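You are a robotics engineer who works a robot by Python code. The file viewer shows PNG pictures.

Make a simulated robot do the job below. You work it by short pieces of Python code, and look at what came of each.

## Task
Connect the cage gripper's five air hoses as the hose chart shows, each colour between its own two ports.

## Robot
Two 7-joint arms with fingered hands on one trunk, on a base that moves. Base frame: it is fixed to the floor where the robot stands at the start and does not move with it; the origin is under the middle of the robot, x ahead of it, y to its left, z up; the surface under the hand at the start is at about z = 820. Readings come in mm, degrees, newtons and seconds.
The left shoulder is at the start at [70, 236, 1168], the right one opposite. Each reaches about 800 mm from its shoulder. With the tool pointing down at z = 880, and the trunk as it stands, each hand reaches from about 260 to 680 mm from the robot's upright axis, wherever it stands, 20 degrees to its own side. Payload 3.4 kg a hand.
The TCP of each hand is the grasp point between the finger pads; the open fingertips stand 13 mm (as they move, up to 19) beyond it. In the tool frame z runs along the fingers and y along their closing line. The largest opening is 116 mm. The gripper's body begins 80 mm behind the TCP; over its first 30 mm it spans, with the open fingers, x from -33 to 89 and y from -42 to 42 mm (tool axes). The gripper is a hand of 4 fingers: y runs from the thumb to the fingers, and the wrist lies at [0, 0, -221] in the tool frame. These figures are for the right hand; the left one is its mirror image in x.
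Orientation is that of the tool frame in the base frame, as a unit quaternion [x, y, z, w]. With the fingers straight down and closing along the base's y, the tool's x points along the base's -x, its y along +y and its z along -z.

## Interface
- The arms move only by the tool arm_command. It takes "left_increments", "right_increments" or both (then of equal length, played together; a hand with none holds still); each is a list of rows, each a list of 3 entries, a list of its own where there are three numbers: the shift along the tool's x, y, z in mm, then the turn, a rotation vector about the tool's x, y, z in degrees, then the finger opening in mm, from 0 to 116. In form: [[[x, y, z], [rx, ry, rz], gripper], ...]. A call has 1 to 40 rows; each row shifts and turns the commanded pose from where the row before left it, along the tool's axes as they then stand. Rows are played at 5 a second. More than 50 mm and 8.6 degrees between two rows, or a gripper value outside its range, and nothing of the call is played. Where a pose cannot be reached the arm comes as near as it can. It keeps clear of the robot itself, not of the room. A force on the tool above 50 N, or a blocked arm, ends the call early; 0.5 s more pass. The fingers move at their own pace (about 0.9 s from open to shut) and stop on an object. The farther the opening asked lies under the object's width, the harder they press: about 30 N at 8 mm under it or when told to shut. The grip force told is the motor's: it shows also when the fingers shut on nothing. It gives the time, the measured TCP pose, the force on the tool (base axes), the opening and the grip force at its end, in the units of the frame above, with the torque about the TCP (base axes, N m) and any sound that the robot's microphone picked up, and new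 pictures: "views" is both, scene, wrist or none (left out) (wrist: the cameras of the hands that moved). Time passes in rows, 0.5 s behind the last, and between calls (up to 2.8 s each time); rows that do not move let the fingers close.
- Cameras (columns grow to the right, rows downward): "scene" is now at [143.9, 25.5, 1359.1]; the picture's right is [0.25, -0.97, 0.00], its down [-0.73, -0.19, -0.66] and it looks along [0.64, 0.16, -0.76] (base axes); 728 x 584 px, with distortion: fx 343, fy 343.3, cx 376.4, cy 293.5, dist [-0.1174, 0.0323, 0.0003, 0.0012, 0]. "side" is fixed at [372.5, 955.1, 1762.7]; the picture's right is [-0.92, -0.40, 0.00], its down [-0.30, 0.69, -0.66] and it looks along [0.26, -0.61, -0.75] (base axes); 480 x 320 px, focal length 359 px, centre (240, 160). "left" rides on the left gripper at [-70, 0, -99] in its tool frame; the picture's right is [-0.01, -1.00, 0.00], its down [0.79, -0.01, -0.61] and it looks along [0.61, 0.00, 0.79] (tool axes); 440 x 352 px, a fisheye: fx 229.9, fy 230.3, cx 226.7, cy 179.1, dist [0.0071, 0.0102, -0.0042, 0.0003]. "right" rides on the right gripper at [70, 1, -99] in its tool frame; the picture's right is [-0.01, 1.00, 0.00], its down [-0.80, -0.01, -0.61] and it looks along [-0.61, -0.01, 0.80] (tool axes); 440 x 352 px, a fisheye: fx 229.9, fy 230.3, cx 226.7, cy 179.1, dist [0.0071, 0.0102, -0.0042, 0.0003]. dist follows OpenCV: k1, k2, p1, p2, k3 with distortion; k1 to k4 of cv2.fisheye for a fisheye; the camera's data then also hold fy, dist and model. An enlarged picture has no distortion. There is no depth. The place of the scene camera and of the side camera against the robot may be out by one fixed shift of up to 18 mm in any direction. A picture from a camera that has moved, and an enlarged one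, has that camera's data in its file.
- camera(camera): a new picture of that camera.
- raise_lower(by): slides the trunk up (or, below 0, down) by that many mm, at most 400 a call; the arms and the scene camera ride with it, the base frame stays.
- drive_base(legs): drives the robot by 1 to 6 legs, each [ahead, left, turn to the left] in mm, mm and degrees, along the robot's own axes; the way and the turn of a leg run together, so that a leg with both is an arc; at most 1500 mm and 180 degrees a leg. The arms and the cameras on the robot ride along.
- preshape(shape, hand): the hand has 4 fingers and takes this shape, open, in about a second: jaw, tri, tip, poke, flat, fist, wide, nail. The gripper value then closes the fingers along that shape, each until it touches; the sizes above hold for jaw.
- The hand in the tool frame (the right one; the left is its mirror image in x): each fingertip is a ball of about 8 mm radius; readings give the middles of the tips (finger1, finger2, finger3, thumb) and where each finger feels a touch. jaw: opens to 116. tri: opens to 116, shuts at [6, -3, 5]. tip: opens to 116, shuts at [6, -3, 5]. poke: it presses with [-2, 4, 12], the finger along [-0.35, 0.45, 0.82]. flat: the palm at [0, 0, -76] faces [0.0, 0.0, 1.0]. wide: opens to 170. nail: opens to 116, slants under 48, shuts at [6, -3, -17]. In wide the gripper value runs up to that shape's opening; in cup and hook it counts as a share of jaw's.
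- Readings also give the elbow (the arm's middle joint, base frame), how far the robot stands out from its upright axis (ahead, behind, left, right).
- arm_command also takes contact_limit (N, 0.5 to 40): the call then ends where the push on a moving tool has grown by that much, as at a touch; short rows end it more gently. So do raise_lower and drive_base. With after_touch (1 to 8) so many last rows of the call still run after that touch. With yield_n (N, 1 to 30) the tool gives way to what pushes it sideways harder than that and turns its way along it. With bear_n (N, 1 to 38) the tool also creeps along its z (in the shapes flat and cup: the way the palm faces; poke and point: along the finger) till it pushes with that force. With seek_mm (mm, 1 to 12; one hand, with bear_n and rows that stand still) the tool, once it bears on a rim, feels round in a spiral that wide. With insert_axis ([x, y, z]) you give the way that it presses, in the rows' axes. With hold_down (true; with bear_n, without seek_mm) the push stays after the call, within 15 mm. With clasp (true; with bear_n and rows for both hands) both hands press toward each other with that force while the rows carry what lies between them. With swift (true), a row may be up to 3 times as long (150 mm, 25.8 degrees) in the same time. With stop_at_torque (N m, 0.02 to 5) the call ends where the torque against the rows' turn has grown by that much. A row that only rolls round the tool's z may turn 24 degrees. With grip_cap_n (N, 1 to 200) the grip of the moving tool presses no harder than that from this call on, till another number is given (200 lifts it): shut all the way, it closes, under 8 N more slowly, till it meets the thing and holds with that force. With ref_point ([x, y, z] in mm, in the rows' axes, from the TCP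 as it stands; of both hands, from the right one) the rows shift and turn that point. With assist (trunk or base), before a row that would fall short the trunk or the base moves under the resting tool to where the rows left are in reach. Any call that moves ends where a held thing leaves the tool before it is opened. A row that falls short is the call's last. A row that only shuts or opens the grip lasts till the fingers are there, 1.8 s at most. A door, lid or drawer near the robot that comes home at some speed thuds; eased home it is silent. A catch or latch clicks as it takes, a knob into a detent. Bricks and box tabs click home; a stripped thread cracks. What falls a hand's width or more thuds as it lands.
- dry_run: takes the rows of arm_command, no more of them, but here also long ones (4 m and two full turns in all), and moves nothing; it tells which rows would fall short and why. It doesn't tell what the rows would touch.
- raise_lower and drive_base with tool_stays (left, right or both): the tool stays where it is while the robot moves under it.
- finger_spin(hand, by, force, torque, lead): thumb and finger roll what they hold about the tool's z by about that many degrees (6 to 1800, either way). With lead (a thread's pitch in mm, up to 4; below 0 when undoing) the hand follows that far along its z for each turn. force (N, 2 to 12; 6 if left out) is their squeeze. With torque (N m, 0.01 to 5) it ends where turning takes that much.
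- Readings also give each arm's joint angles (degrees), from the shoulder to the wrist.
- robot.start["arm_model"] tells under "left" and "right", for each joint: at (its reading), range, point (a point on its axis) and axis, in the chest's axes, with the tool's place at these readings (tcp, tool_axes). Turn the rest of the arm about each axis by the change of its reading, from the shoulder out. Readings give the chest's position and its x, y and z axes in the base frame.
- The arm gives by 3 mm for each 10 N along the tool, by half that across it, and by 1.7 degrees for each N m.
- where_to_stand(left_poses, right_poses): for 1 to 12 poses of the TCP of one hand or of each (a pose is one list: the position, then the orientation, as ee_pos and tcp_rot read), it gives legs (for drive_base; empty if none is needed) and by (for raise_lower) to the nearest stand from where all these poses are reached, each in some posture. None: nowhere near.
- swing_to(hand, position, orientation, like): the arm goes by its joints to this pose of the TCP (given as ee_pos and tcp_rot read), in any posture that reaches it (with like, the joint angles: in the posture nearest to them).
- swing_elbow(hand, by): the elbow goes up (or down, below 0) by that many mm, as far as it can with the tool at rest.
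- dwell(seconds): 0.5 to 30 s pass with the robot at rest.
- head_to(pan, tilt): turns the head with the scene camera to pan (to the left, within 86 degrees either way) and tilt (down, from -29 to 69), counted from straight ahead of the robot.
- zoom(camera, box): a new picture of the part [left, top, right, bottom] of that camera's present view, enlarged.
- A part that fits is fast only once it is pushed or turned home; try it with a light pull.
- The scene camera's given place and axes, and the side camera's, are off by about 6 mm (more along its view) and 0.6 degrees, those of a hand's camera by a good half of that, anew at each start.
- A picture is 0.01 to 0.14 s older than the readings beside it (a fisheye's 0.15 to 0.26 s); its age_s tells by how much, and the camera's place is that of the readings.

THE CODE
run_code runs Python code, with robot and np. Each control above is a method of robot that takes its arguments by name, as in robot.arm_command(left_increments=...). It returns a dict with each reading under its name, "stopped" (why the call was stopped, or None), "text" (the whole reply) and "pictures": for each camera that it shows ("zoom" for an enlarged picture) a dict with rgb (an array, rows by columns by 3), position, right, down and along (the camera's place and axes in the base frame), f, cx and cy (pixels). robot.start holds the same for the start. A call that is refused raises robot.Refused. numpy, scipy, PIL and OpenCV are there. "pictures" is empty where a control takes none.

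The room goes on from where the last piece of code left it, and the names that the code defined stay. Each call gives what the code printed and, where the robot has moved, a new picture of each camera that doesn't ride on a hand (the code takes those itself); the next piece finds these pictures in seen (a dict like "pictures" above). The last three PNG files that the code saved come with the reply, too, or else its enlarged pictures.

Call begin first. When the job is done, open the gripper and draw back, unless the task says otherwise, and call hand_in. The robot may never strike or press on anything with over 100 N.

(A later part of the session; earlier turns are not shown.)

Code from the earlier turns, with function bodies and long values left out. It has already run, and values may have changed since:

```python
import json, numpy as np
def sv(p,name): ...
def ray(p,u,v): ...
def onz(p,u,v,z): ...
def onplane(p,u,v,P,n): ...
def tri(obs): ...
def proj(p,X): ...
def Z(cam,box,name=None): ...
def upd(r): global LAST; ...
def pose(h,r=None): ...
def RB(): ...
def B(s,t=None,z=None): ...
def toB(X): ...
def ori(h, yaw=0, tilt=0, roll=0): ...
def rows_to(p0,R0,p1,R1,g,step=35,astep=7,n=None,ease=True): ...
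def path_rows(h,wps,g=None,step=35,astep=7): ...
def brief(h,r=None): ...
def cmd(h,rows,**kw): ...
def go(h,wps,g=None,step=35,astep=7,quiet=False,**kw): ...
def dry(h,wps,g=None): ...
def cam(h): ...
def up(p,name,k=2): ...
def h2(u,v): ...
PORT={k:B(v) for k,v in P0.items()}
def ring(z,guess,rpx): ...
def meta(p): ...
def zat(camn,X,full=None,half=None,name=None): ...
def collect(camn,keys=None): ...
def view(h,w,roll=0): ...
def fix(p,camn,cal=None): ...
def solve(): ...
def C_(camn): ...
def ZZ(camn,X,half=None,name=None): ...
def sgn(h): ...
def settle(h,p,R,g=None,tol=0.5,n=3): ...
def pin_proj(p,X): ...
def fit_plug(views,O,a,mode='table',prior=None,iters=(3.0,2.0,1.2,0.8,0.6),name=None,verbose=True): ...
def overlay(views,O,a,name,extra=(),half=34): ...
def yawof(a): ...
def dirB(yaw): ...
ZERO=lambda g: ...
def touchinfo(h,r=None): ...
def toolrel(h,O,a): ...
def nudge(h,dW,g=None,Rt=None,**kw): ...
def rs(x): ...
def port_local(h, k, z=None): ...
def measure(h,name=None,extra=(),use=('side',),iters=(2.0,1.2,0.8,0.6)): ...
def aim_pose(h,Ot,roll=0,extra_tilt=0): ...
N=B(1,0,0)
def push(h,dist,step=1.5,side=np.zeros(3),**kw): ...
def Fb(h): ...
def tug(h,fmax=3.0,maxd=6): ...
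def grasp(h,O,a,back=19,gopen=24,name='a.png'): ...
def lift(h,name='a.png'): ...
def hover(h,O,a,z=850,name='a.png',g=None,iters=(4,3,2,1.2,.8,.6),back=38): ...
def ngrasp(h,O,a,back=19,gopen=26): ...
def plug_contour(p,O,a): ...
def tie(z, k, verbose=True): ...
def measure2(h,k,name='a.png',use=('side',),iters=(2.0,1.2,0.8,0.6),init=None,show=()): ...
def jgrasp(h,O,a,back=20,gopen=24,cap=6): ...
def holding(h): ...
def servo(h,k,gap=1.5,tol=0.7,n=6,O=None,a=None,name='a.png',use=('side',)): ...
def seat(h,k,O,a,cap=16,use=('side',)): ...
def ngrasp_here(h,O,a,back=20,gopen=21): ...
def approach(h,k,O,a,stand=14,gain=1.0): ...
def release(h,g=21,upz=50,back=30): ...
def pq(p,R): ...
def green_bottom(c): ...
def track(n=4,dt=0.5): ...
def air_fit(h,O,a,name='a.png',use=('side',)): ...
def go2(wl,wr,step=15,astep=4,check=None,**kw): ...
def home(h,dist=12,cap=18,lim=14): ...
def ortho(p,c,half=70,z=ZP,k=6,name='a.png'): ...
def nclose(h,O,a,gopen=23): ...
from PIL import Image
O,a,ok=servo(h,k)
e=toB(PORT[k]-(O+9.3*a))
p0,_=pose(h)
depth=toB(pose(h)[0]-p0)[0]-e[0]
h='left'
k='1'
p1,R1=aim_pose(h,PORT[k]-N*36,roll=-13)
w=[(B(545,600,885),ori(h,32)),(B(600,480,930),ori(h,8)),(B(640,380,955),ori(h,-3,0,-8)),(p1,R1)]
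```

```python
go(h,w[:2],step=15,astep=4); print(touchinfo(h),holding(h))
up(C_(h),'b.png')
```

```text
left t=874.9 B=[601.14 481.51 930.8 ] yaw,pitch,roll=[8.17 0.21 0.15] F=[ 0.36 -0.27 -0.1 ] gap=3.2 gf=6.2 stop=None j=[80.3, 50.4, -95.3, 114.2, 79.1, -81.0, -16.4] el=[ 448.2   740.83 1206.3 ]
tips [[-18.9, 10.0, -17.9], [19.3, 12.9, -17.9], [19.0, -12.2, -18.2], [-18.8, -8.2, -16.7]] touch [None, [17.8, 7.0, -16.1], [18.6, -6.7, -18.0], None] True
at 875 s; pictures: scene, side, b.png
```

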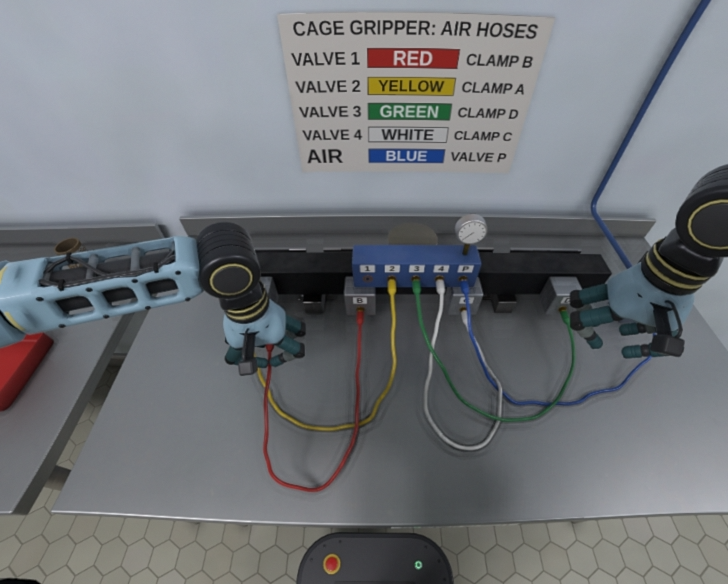

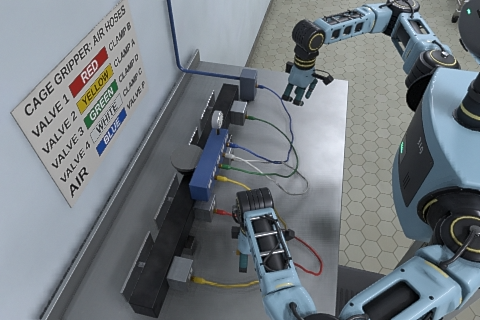

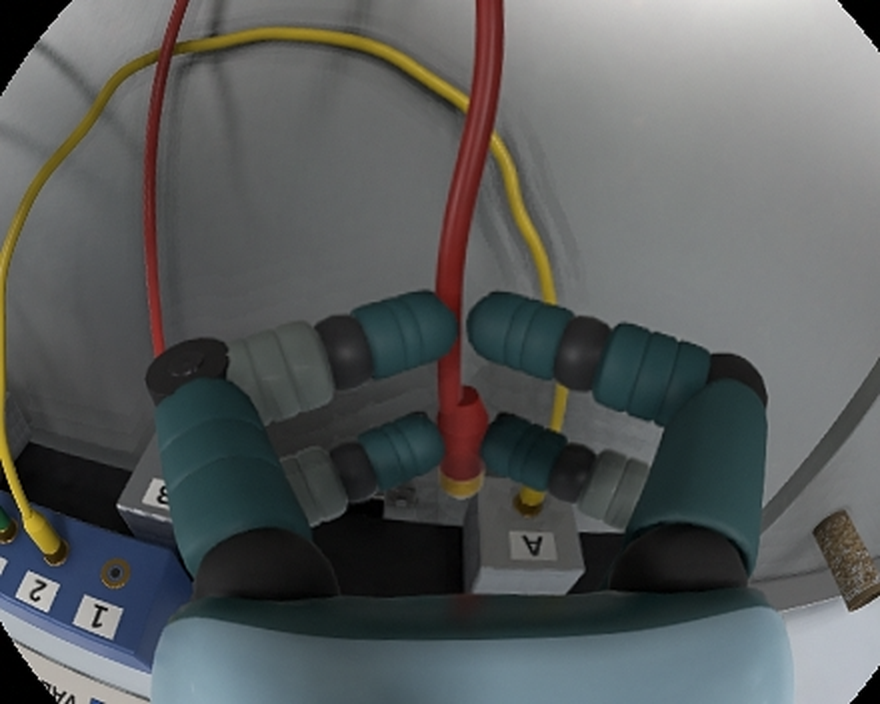

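```python
go(h,w[2:],step=14,astep=4); upd(robot.dwell(seconds=0.5)); print(touchinfo(h),holding(h))
O,a=measure2(h,k,iters=(3,2,1.2,.8,.6),show=('scene',))
up(C_(h),'b.png')
```

```text
left t=878.9 B=[676.31 321.72 938.7 ] yaw,pitch,roll=[ -0.48  -1.45 -13.26] F=[ 0.5   1.13 -0.3 ] gap=3.2 gf=6.2 stop=None j=[77.4, 23.8, -90.0, 86.9, 83.4, -71.7, -27.5] el=[ 508.39  632.48 1192.5 ]
tips [[-18.9, 10.0, -17.9], [19.3, 12.9, -17.9], [19.0, -12.2, -18.2], [-18.8, -8.2, -16.7]] touch [None, [18.1, 6.8, -16.2], [19.1, -6.0, -16.7], None] True
  ring offset [ 0.44 -0.25] inl 60 of 60
  fit n 68 inliers 54 per view [37, 17]
  held (array([ 40.07,  -1.65, -13.27]), array([ 1.  , -0.02, -0.03])) a [1.   0.02 0.05] tip-port [-27.37   0.17  -1.35]
at 879 s; pictures: scene, side, a.png, b.png
```

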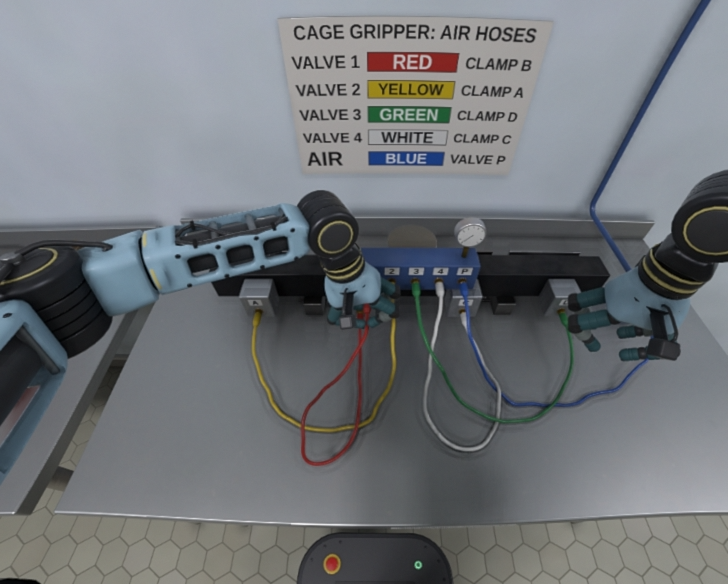

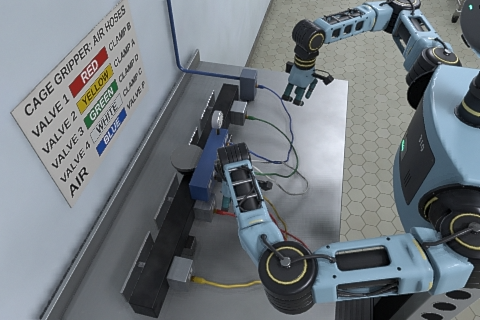

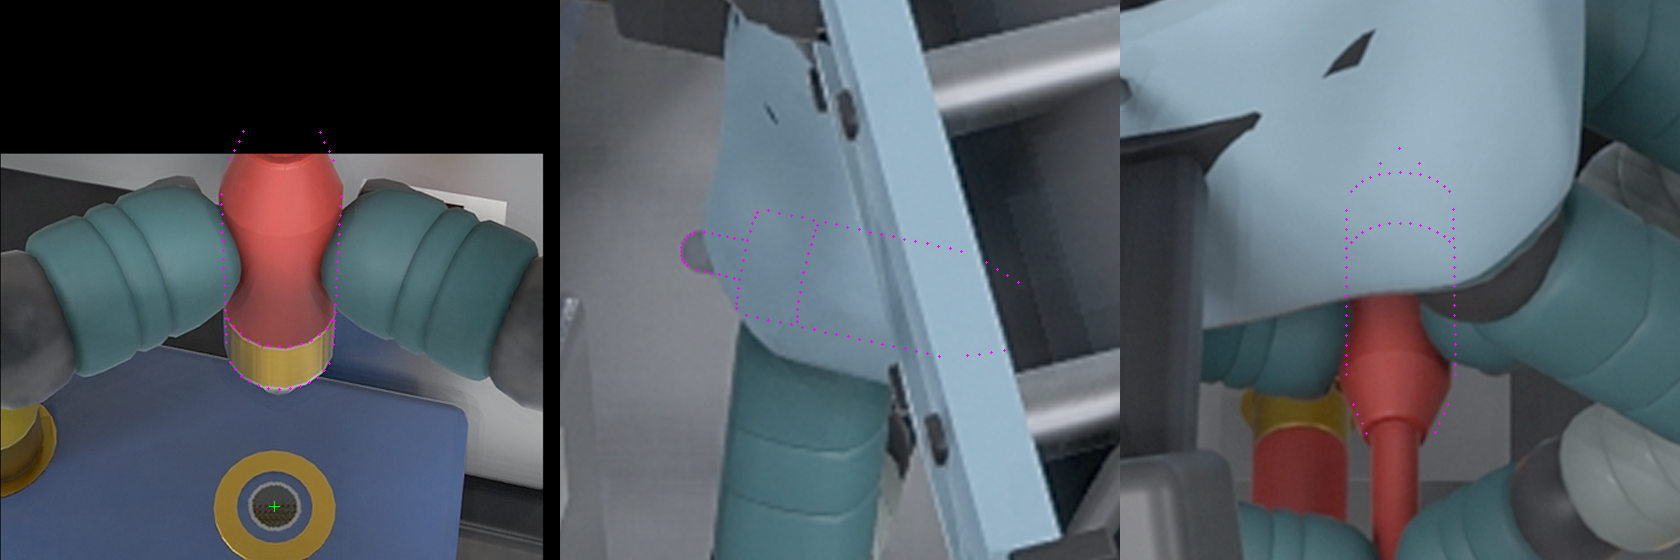

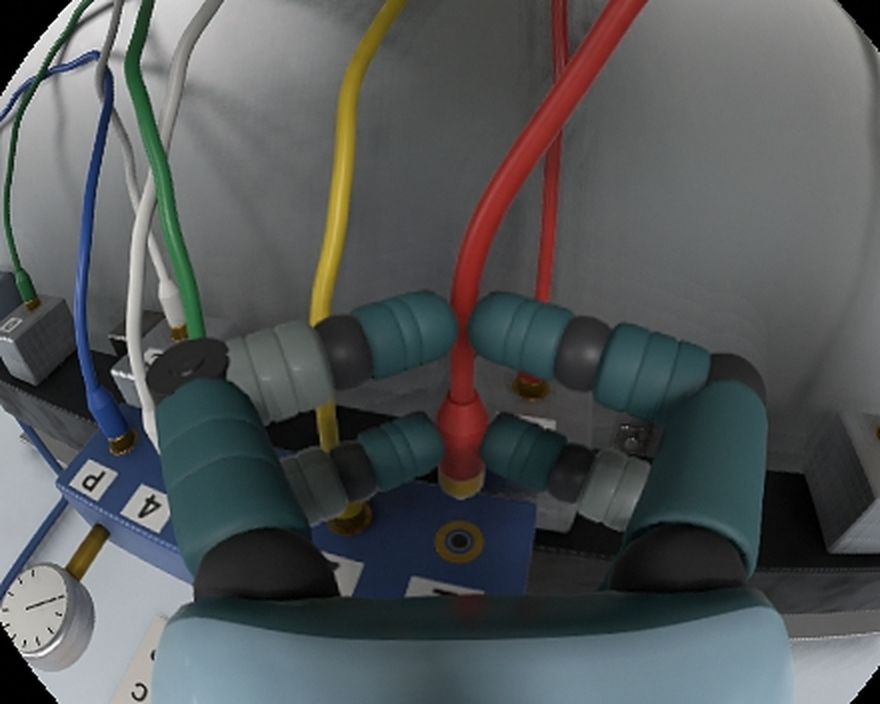

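```python
approach(h,k,O,a,gain=0,stand=14)
O,a=measure2(h,k,iters=(2,1.2,.8,.6))
```

```text
stop: None
left t=881.8 B=[698.78 321.36 939.4 ] yaw,pitch,roll=[ -0.48  -1.45 -13.26] F=[-0.17 -0.21 -0.31] gap=3.2 gf=5.5 stop=None j=[77.5 tips [[-18.9, 10.0, -17.9], [19.3, 12.9, -17.9], [19.0, -12.2, -18.2], [-18.8, -8.2, -16.7]] touch [None, [18.9, 6.8, -16.8], [18.7, -5.6, -17.0], None]
  ring offset [-1.08  0.09] inl 45 of 46
  fit n 67 inliers 55 per view [45, 10]
  held (array([ 39.01,  -0.41, -14.67]), array([ 1.  , -0.02, -0.  ])) a [1.   0.01 0.02] tip-port [-6.01  0.28  0.38]
at 882 s; pictures: scene, side, a.png
```

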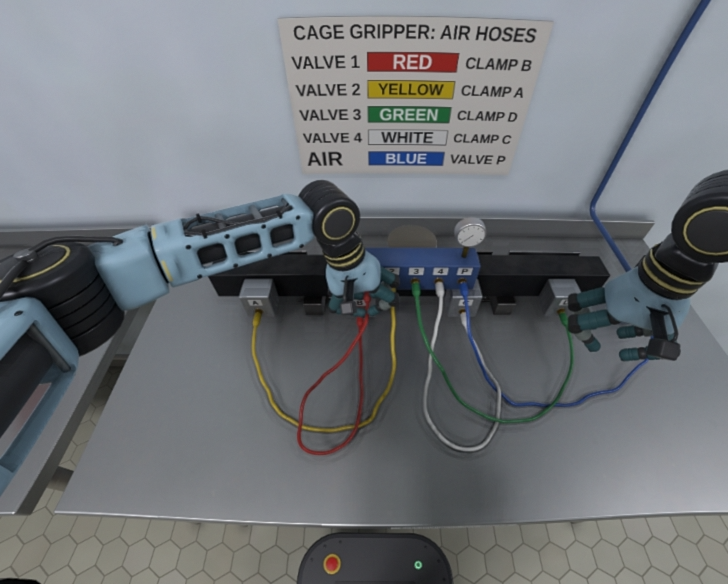

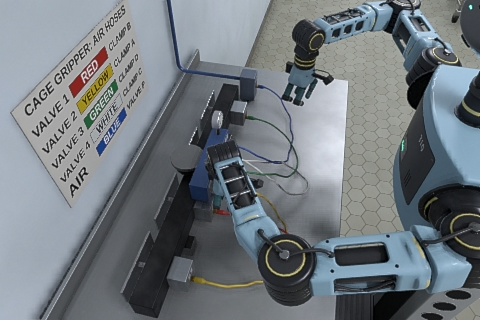

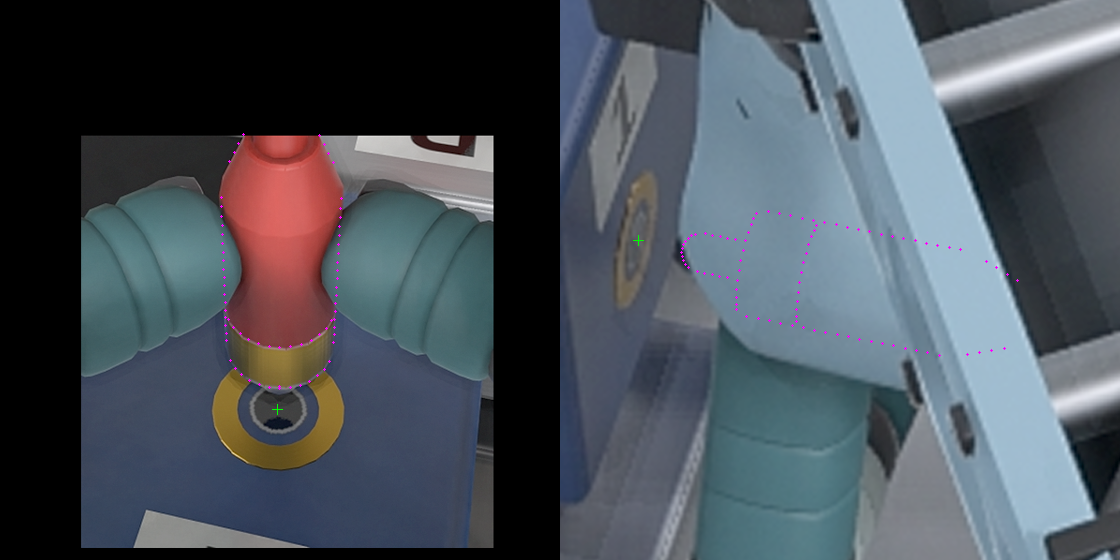

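```python
O,a=measure2(h,k,iters=(.8,.6),init=(0.8,0,-0.6),name='b.png')
nudge(h,B(3.0,0,0.2)); upd(robot.dwell(seconds=0.5))
O,a=measure2(h,k,iters=(1.2,.8,.6)); print(touchinfo(h),Fb(h))
```

```text
ring offset [-1.06  0.11] inl 45 of 45
  fit n 66 inliers 47 per view [40, 7]
  held (array([ 39.23,  -0.54, -14.24]), array([ 1.  , -0.02,  0.01])) a [1.   0.01 0.01] tip-port [-5.77  0.31 -0.24]
  ring offset [ 0.27 -0.3 ] inl 43 of 43
  fit n 63 inliers 54 per view [44, 10]
  held (array([ 38.78,  -1.4 , -13.66]), array([ 1.  , -0.02,  0.04])) a [ 1.   -0.   -0.02] tip-port [-3.58 -0.05  0.35]
tips [[-18.9, 10.0, -17.9], [19.3, 12.9, -17.9], [19.0, -12.2, -18.2], [-18.8, -8.2, -16.7]] touch [None, [18.1, 6.5, -16.0], [18.7, -5.9, -17.3], None] [-0.11 -0.3  -0.07]
at 883 s; pictures: scene, side, b.png, a.png
```

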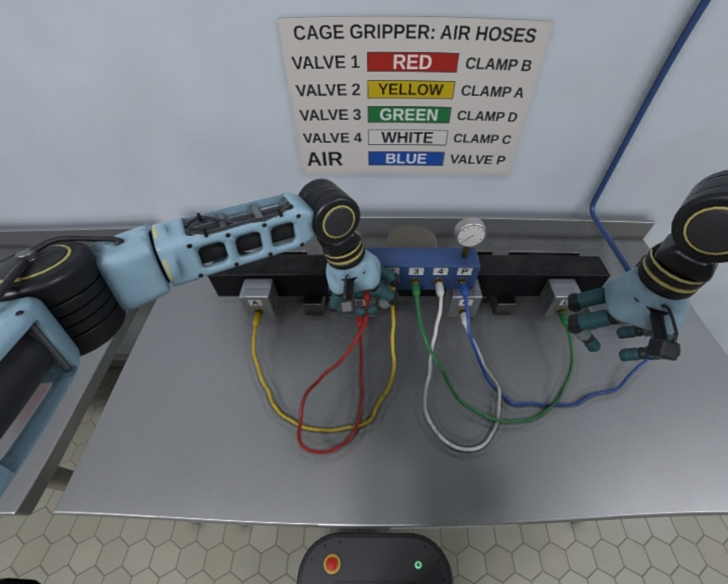

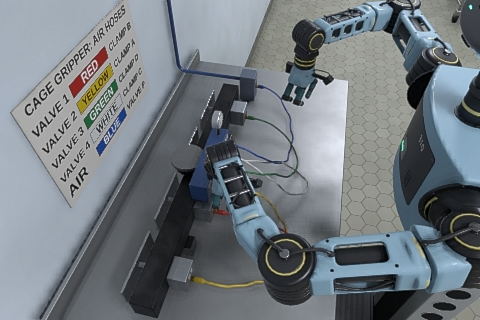

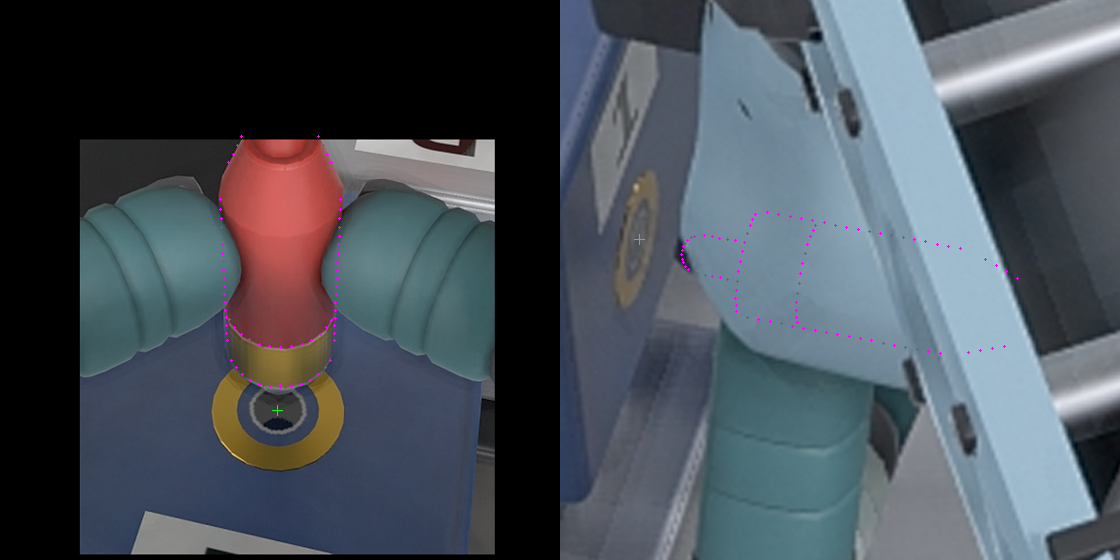

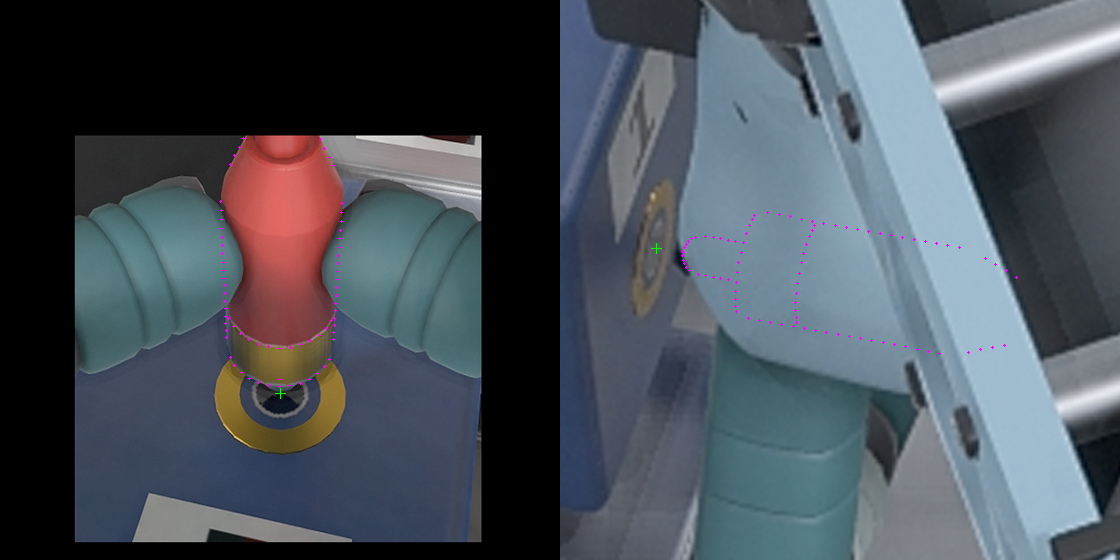

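```python
e=np.array([2.5,0.2,0.3]); p0,_=pose(h)
r=push(h,e[0]+4.5,step=1.2,side=B(0,e[1]*.6,e[2]*.6),contact_limit=3)
depth=toB(pose(h)[0]-p0)[0]-e[0]; print('depth',depth,touchinfo(h),holding(h))
if depth>1.5 and holding(h):
    res=home(h,dist=9-depth+5,cap=16,lim=13); print(res,brief(h)[:130])
Image.fromarray(ZZ(h,PORT[k]-N*12,40)['rgb']).save('b.png'); up(C_(h),'c.png')
```

```text
O now [744.38 326.52 955.21] F [-1.1   0.09  0.6 ] stop stopped in row 6 (left hand): the force on the tool changed by as much
depth 2.0407215975122854 tips [[-18.9, 10.0, -17.9], [19.3, 12.9, -17.9], [19.0, -12.2, -18.2], [-18.8, -8.2, -16.7]] touch [None, [17.8, 7.3, -15.8], [19.4, -6.4, -16.8], None] True
  !! heard: snap
  O now [752.91 325.95 956.11] F [-11.04   1.32  -1.8 ] stop 
   snap [-12.02   1.74  -1.54] tips [[-18.8, 9.2, -16.6], [19.1, 11.4, -18.7], [19.3, -12.0, -19.0], [-18.7, -7.5, -16.0]] touch [None, [18.0, 6.1, -16.4], [19.5, -7.0, -17.2], None]
snap left t=888.9 B=[714.47 321.67 942.1 ] yaw,pitch,roll=[ -0.35  -1.54 -13.38] F=[-12.02   1.74  -1.54] gap=2.5 gf=16.0 stop=None j=[
at 889 s; pictures: scene, side, b.png, c.png
```

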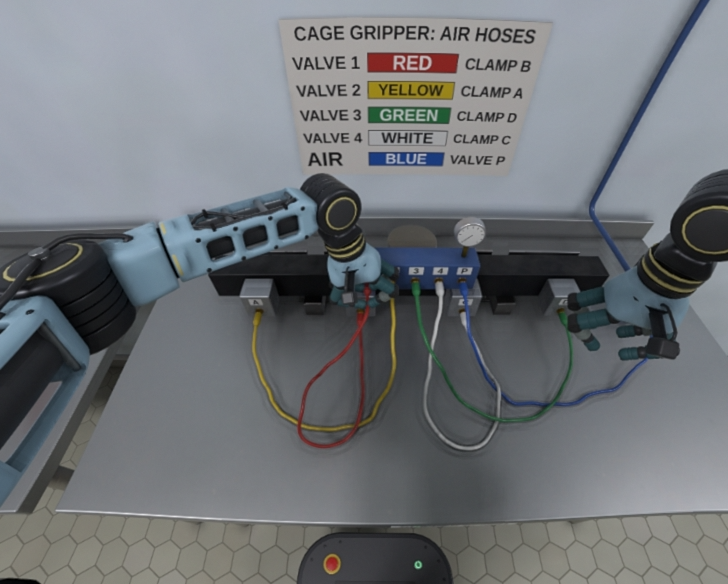

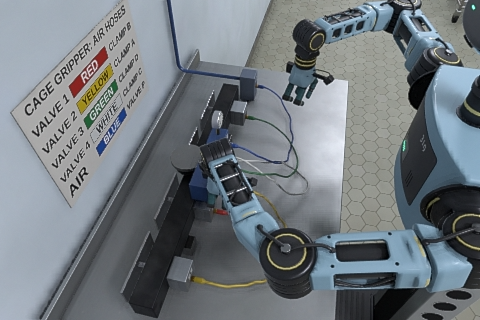

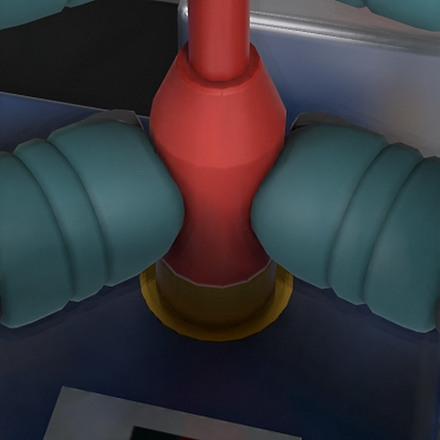

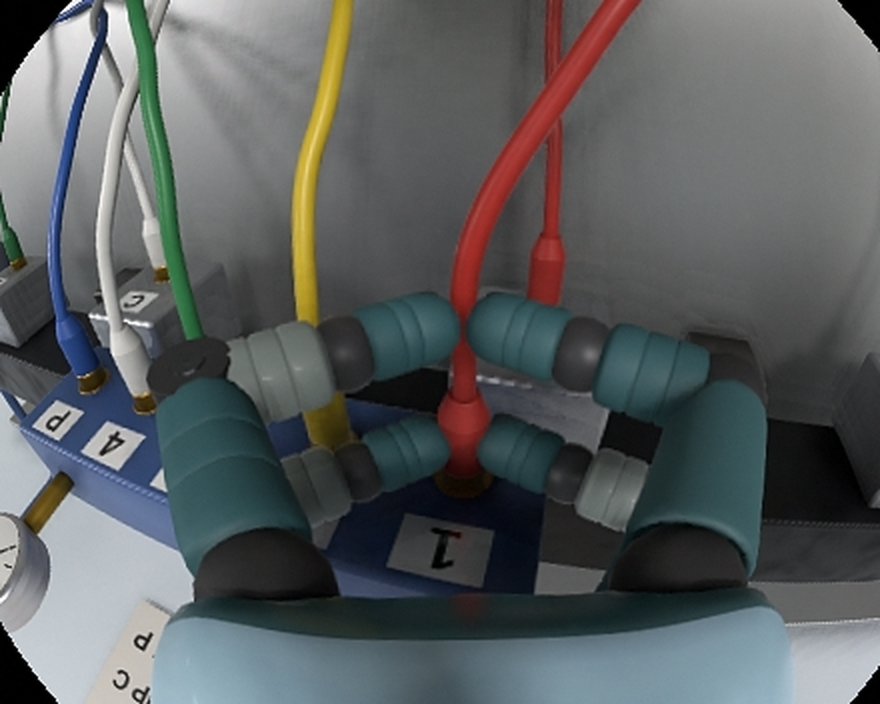

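```python
tug(h,fmax=2.0,maxd=9); print(touchinfo(h))
release(h)
cmd(h,[ZERO(26)],grip_cap_n=200)
up(C_(h),'c.png')
w=[(B(625,400,1030),ori(h,0,0,-5)),(B(540,680,1030),ori(h,20))]
t=dry(h,w); print(t)
if 'every row' in t: go(h,w,step=25)
S=C_('scene'); up(S,'a.png')
```

```text
tug [(1.0, -10.8, 714.4), (2.0, -7.4, 714.1), (3.0, -4.5, 713.9), (3.5, -3.0, 713.8), (4.0, -1.8, 713.7), (4.5, -1.2, 713.7), (5.0, -1.1, 713.7), (5.5, -1.1, 713.7), (6.0, 0.9, 713.4), (6.5, 4.1, 713.4)]
tips [[-18.8, 9.2, -16.6], [19.1, 11.4, -18.7], [18.7, -10.9, -19.1], [-18.7, -7.5, -16.0]] touch [None, [18.3, 5.7, -17.2], [18.4, -5.7, -16.7], None]
   tips [[-19.1, 18.8, -17.3], [18.8, 18.3, -16.4], [18.9, -19.7, -18.4], [-19.4, -18.7, -16.8]] touch None
left t=901.0 B=[670.02 336.32 989.6 ] yaw,pitch,roll=[ -0.47  -1.55 -13.38] F=[-0.72  0.53 -0.1 ] gap=21.5 gf=0.0 stop=None j=[80.3, 27.6, -85.3, 92.7, 85.6, -77.8, -25.9] el=[ 506.47  651.19 1207.1 ]
every row is in reach
left fingertips at the last pose, as now bent (base frame): [[408.0, 732.0, 1048.0], [441.0, 751.0, 1048.0], [420.0, 787.0, 1049.0], [387.0, 768.0, 1048.0]]
left t=905.8 B=[ 538.29  675.89 1030.9 ] yaw,pitch,roll=[20.49 -0.31  0.27] F=[-0.21 -0.06 -0.6 ] gap=25.2 gf=0.1 stop=None j=[83.4, 93.0, -82.4, 127.5, 90.5, -90.5, -34.8] el=[ 270.51  823.17 1248.2 ]
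at 906 s; pictures: scene, side, c.png, a.png
```

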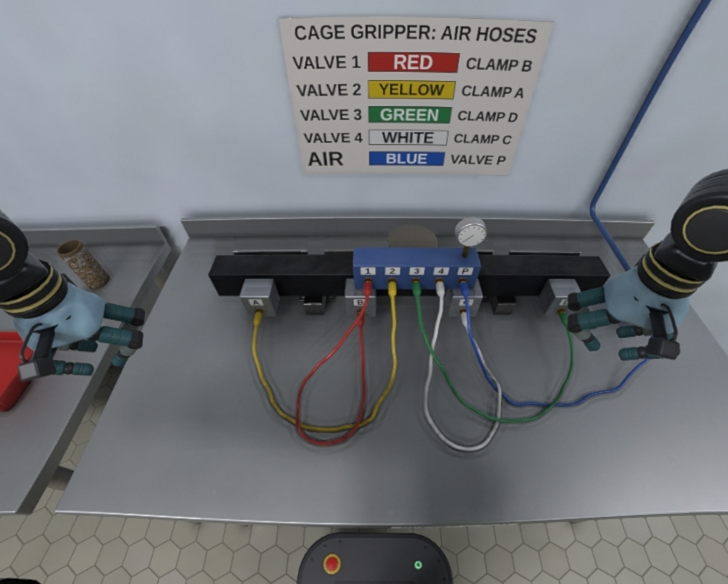

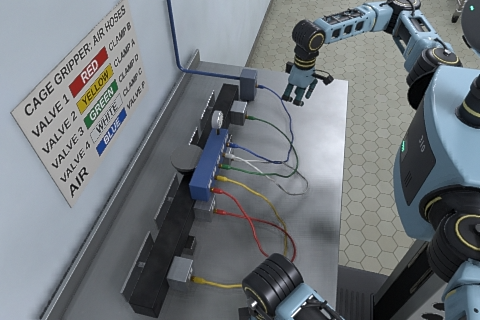

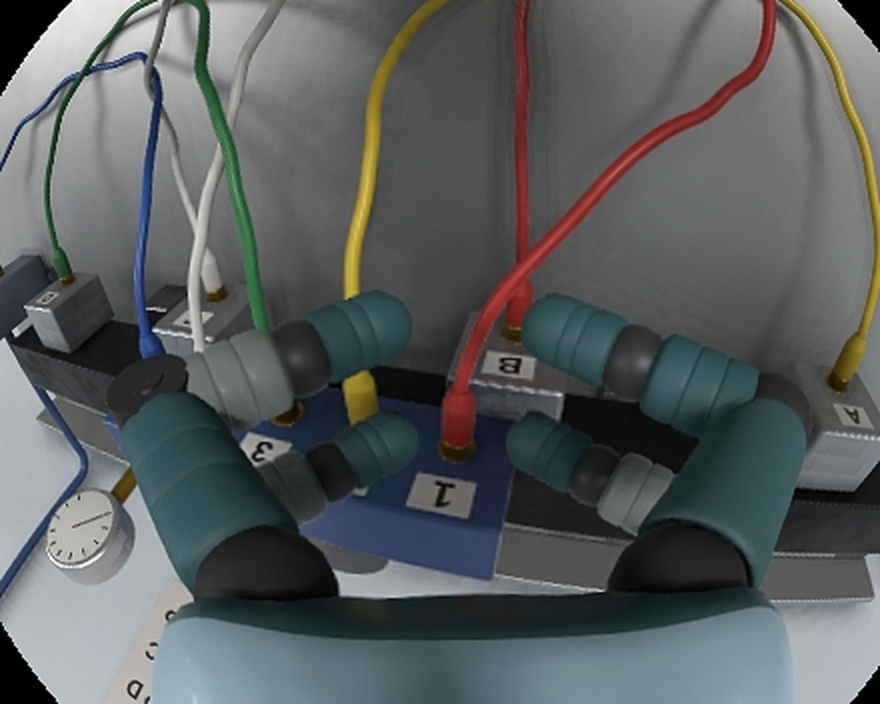

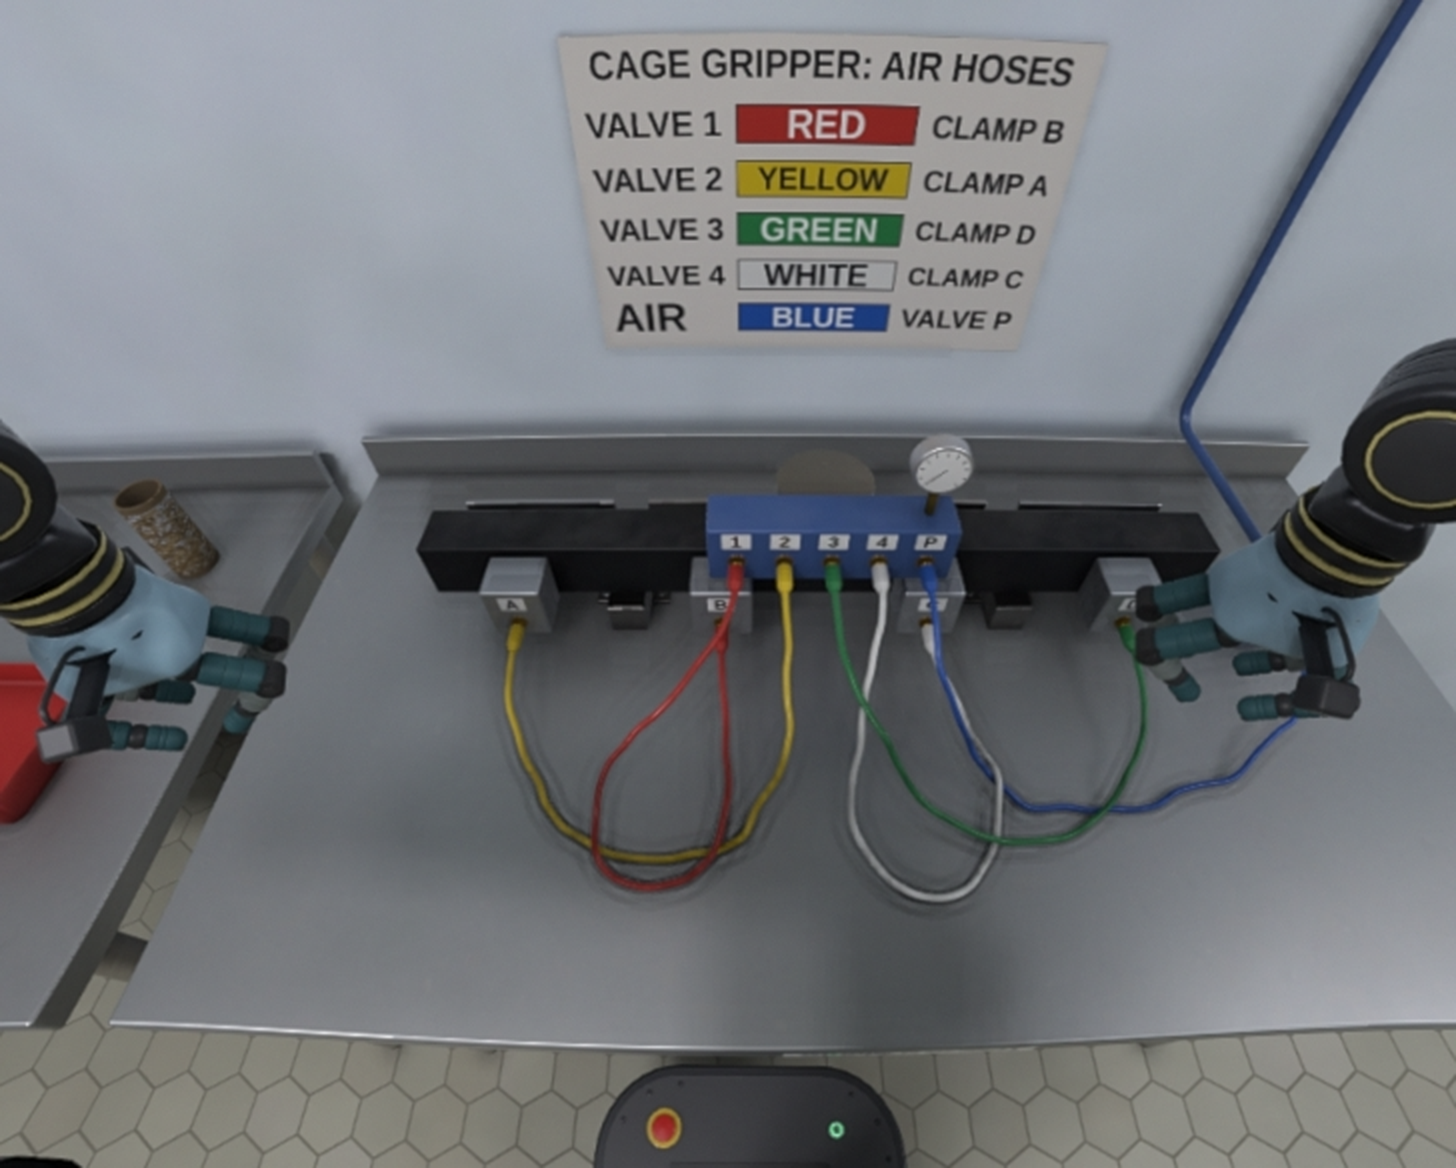

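```python
r=upd(robot.drive_base(legs=[[-230,0,0]])); print(r['stopped'],r.get('heard'))
for hh in('left','right'):
    upd(robot.preshape(shape='jaw',hand=hh)); cmd(hh,[ZERO(100)]*4); print(brief(hh)[:140])
r=upd(robot.dwell(seconds=3)); print(r.get('heard'))
from PIL import ImageDraw
tiles=[]
for kk in ['1','B','2','A','3','D','4','C','P','AIR']:
    v=ZZ('side',PORT[kk]-N*12,32)
    im=Image.fromarray(v['rgb']); W,H=im.size
    im=im.crop((W//2-H//2,0,W//2+H//2,H)).resize((320,320)); ImageDraw.Draw(im).text((6,6),kk,fill=(255,255,0)); tiles.append(np.array(im))
Image.fromarray(np.vstack([np.hstack(tiles[0::2]),np.hstack(tiles[1::2])])).save('b.png')
S=C_('scene'); up(S,'a.png')
```

```text
None None
left t=910.5 B=[ 311.57  677.35 1031.2 ] yaw,pitch,roll=[20.24 -0.17  0.19] F=[-0.1   0.09  0.  ] gap=99.7 gf=0.0 stop=None j=[83.4, 93.0, -
right t=913.0 B=[ 331.66    1.35 1038.4 ] yaw,pitch,roll=[-20.22   0.15   0.33] F=[ 0.11 -0.2  -0.16] gap=100.5 gf=0.1 stop=None j=[98.3, 81
None
at 916 s; pictures: scene, side, b.png, a.png
```

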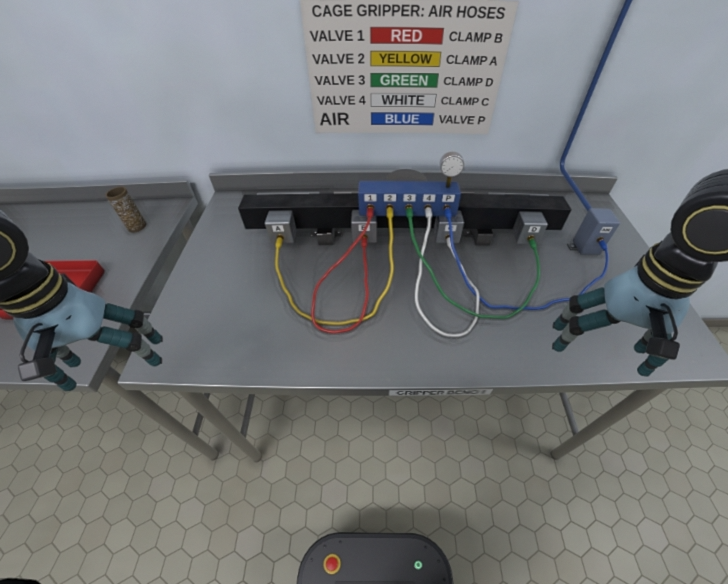

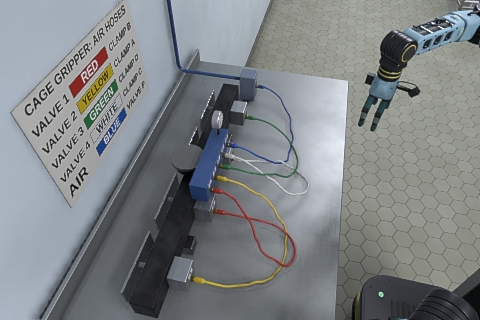

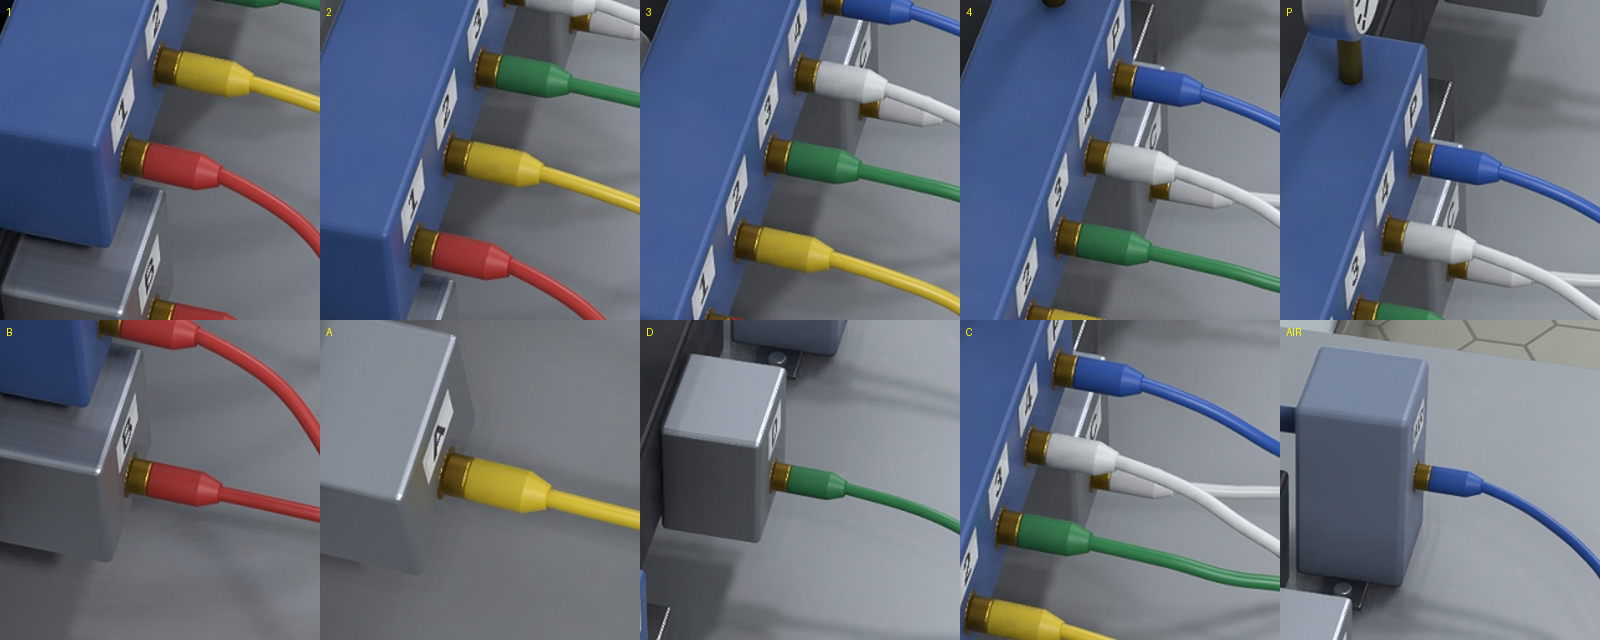

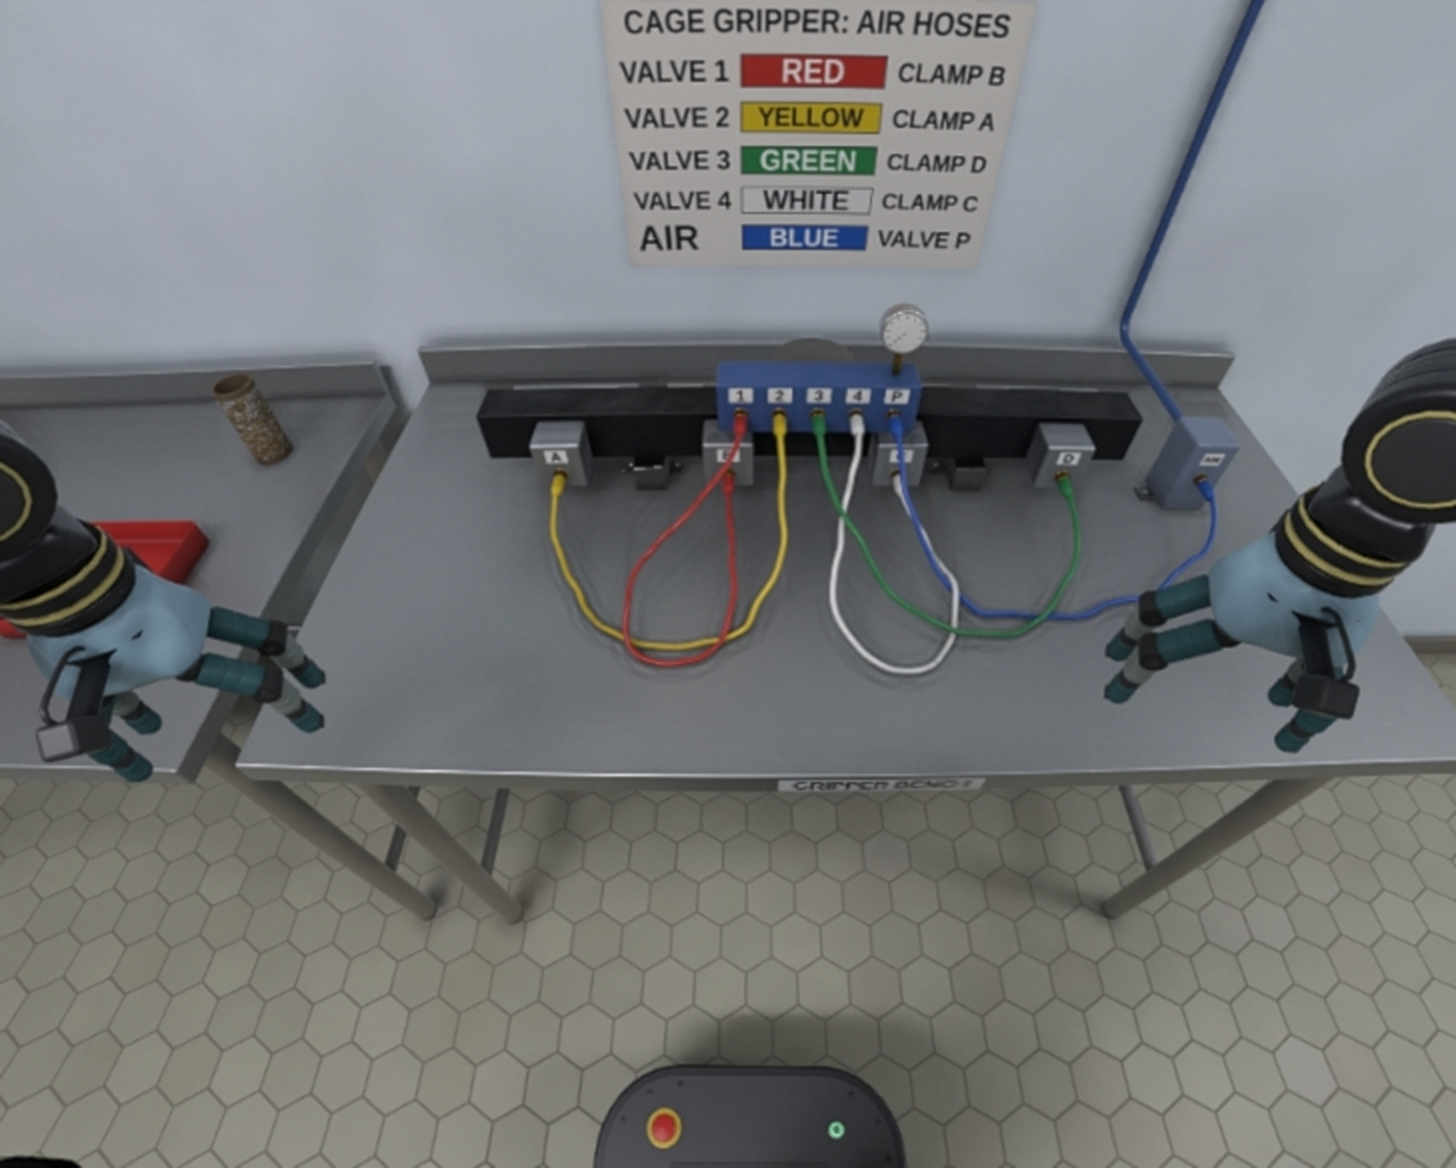

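Request:
hand_in()

```text
Handed in.
```

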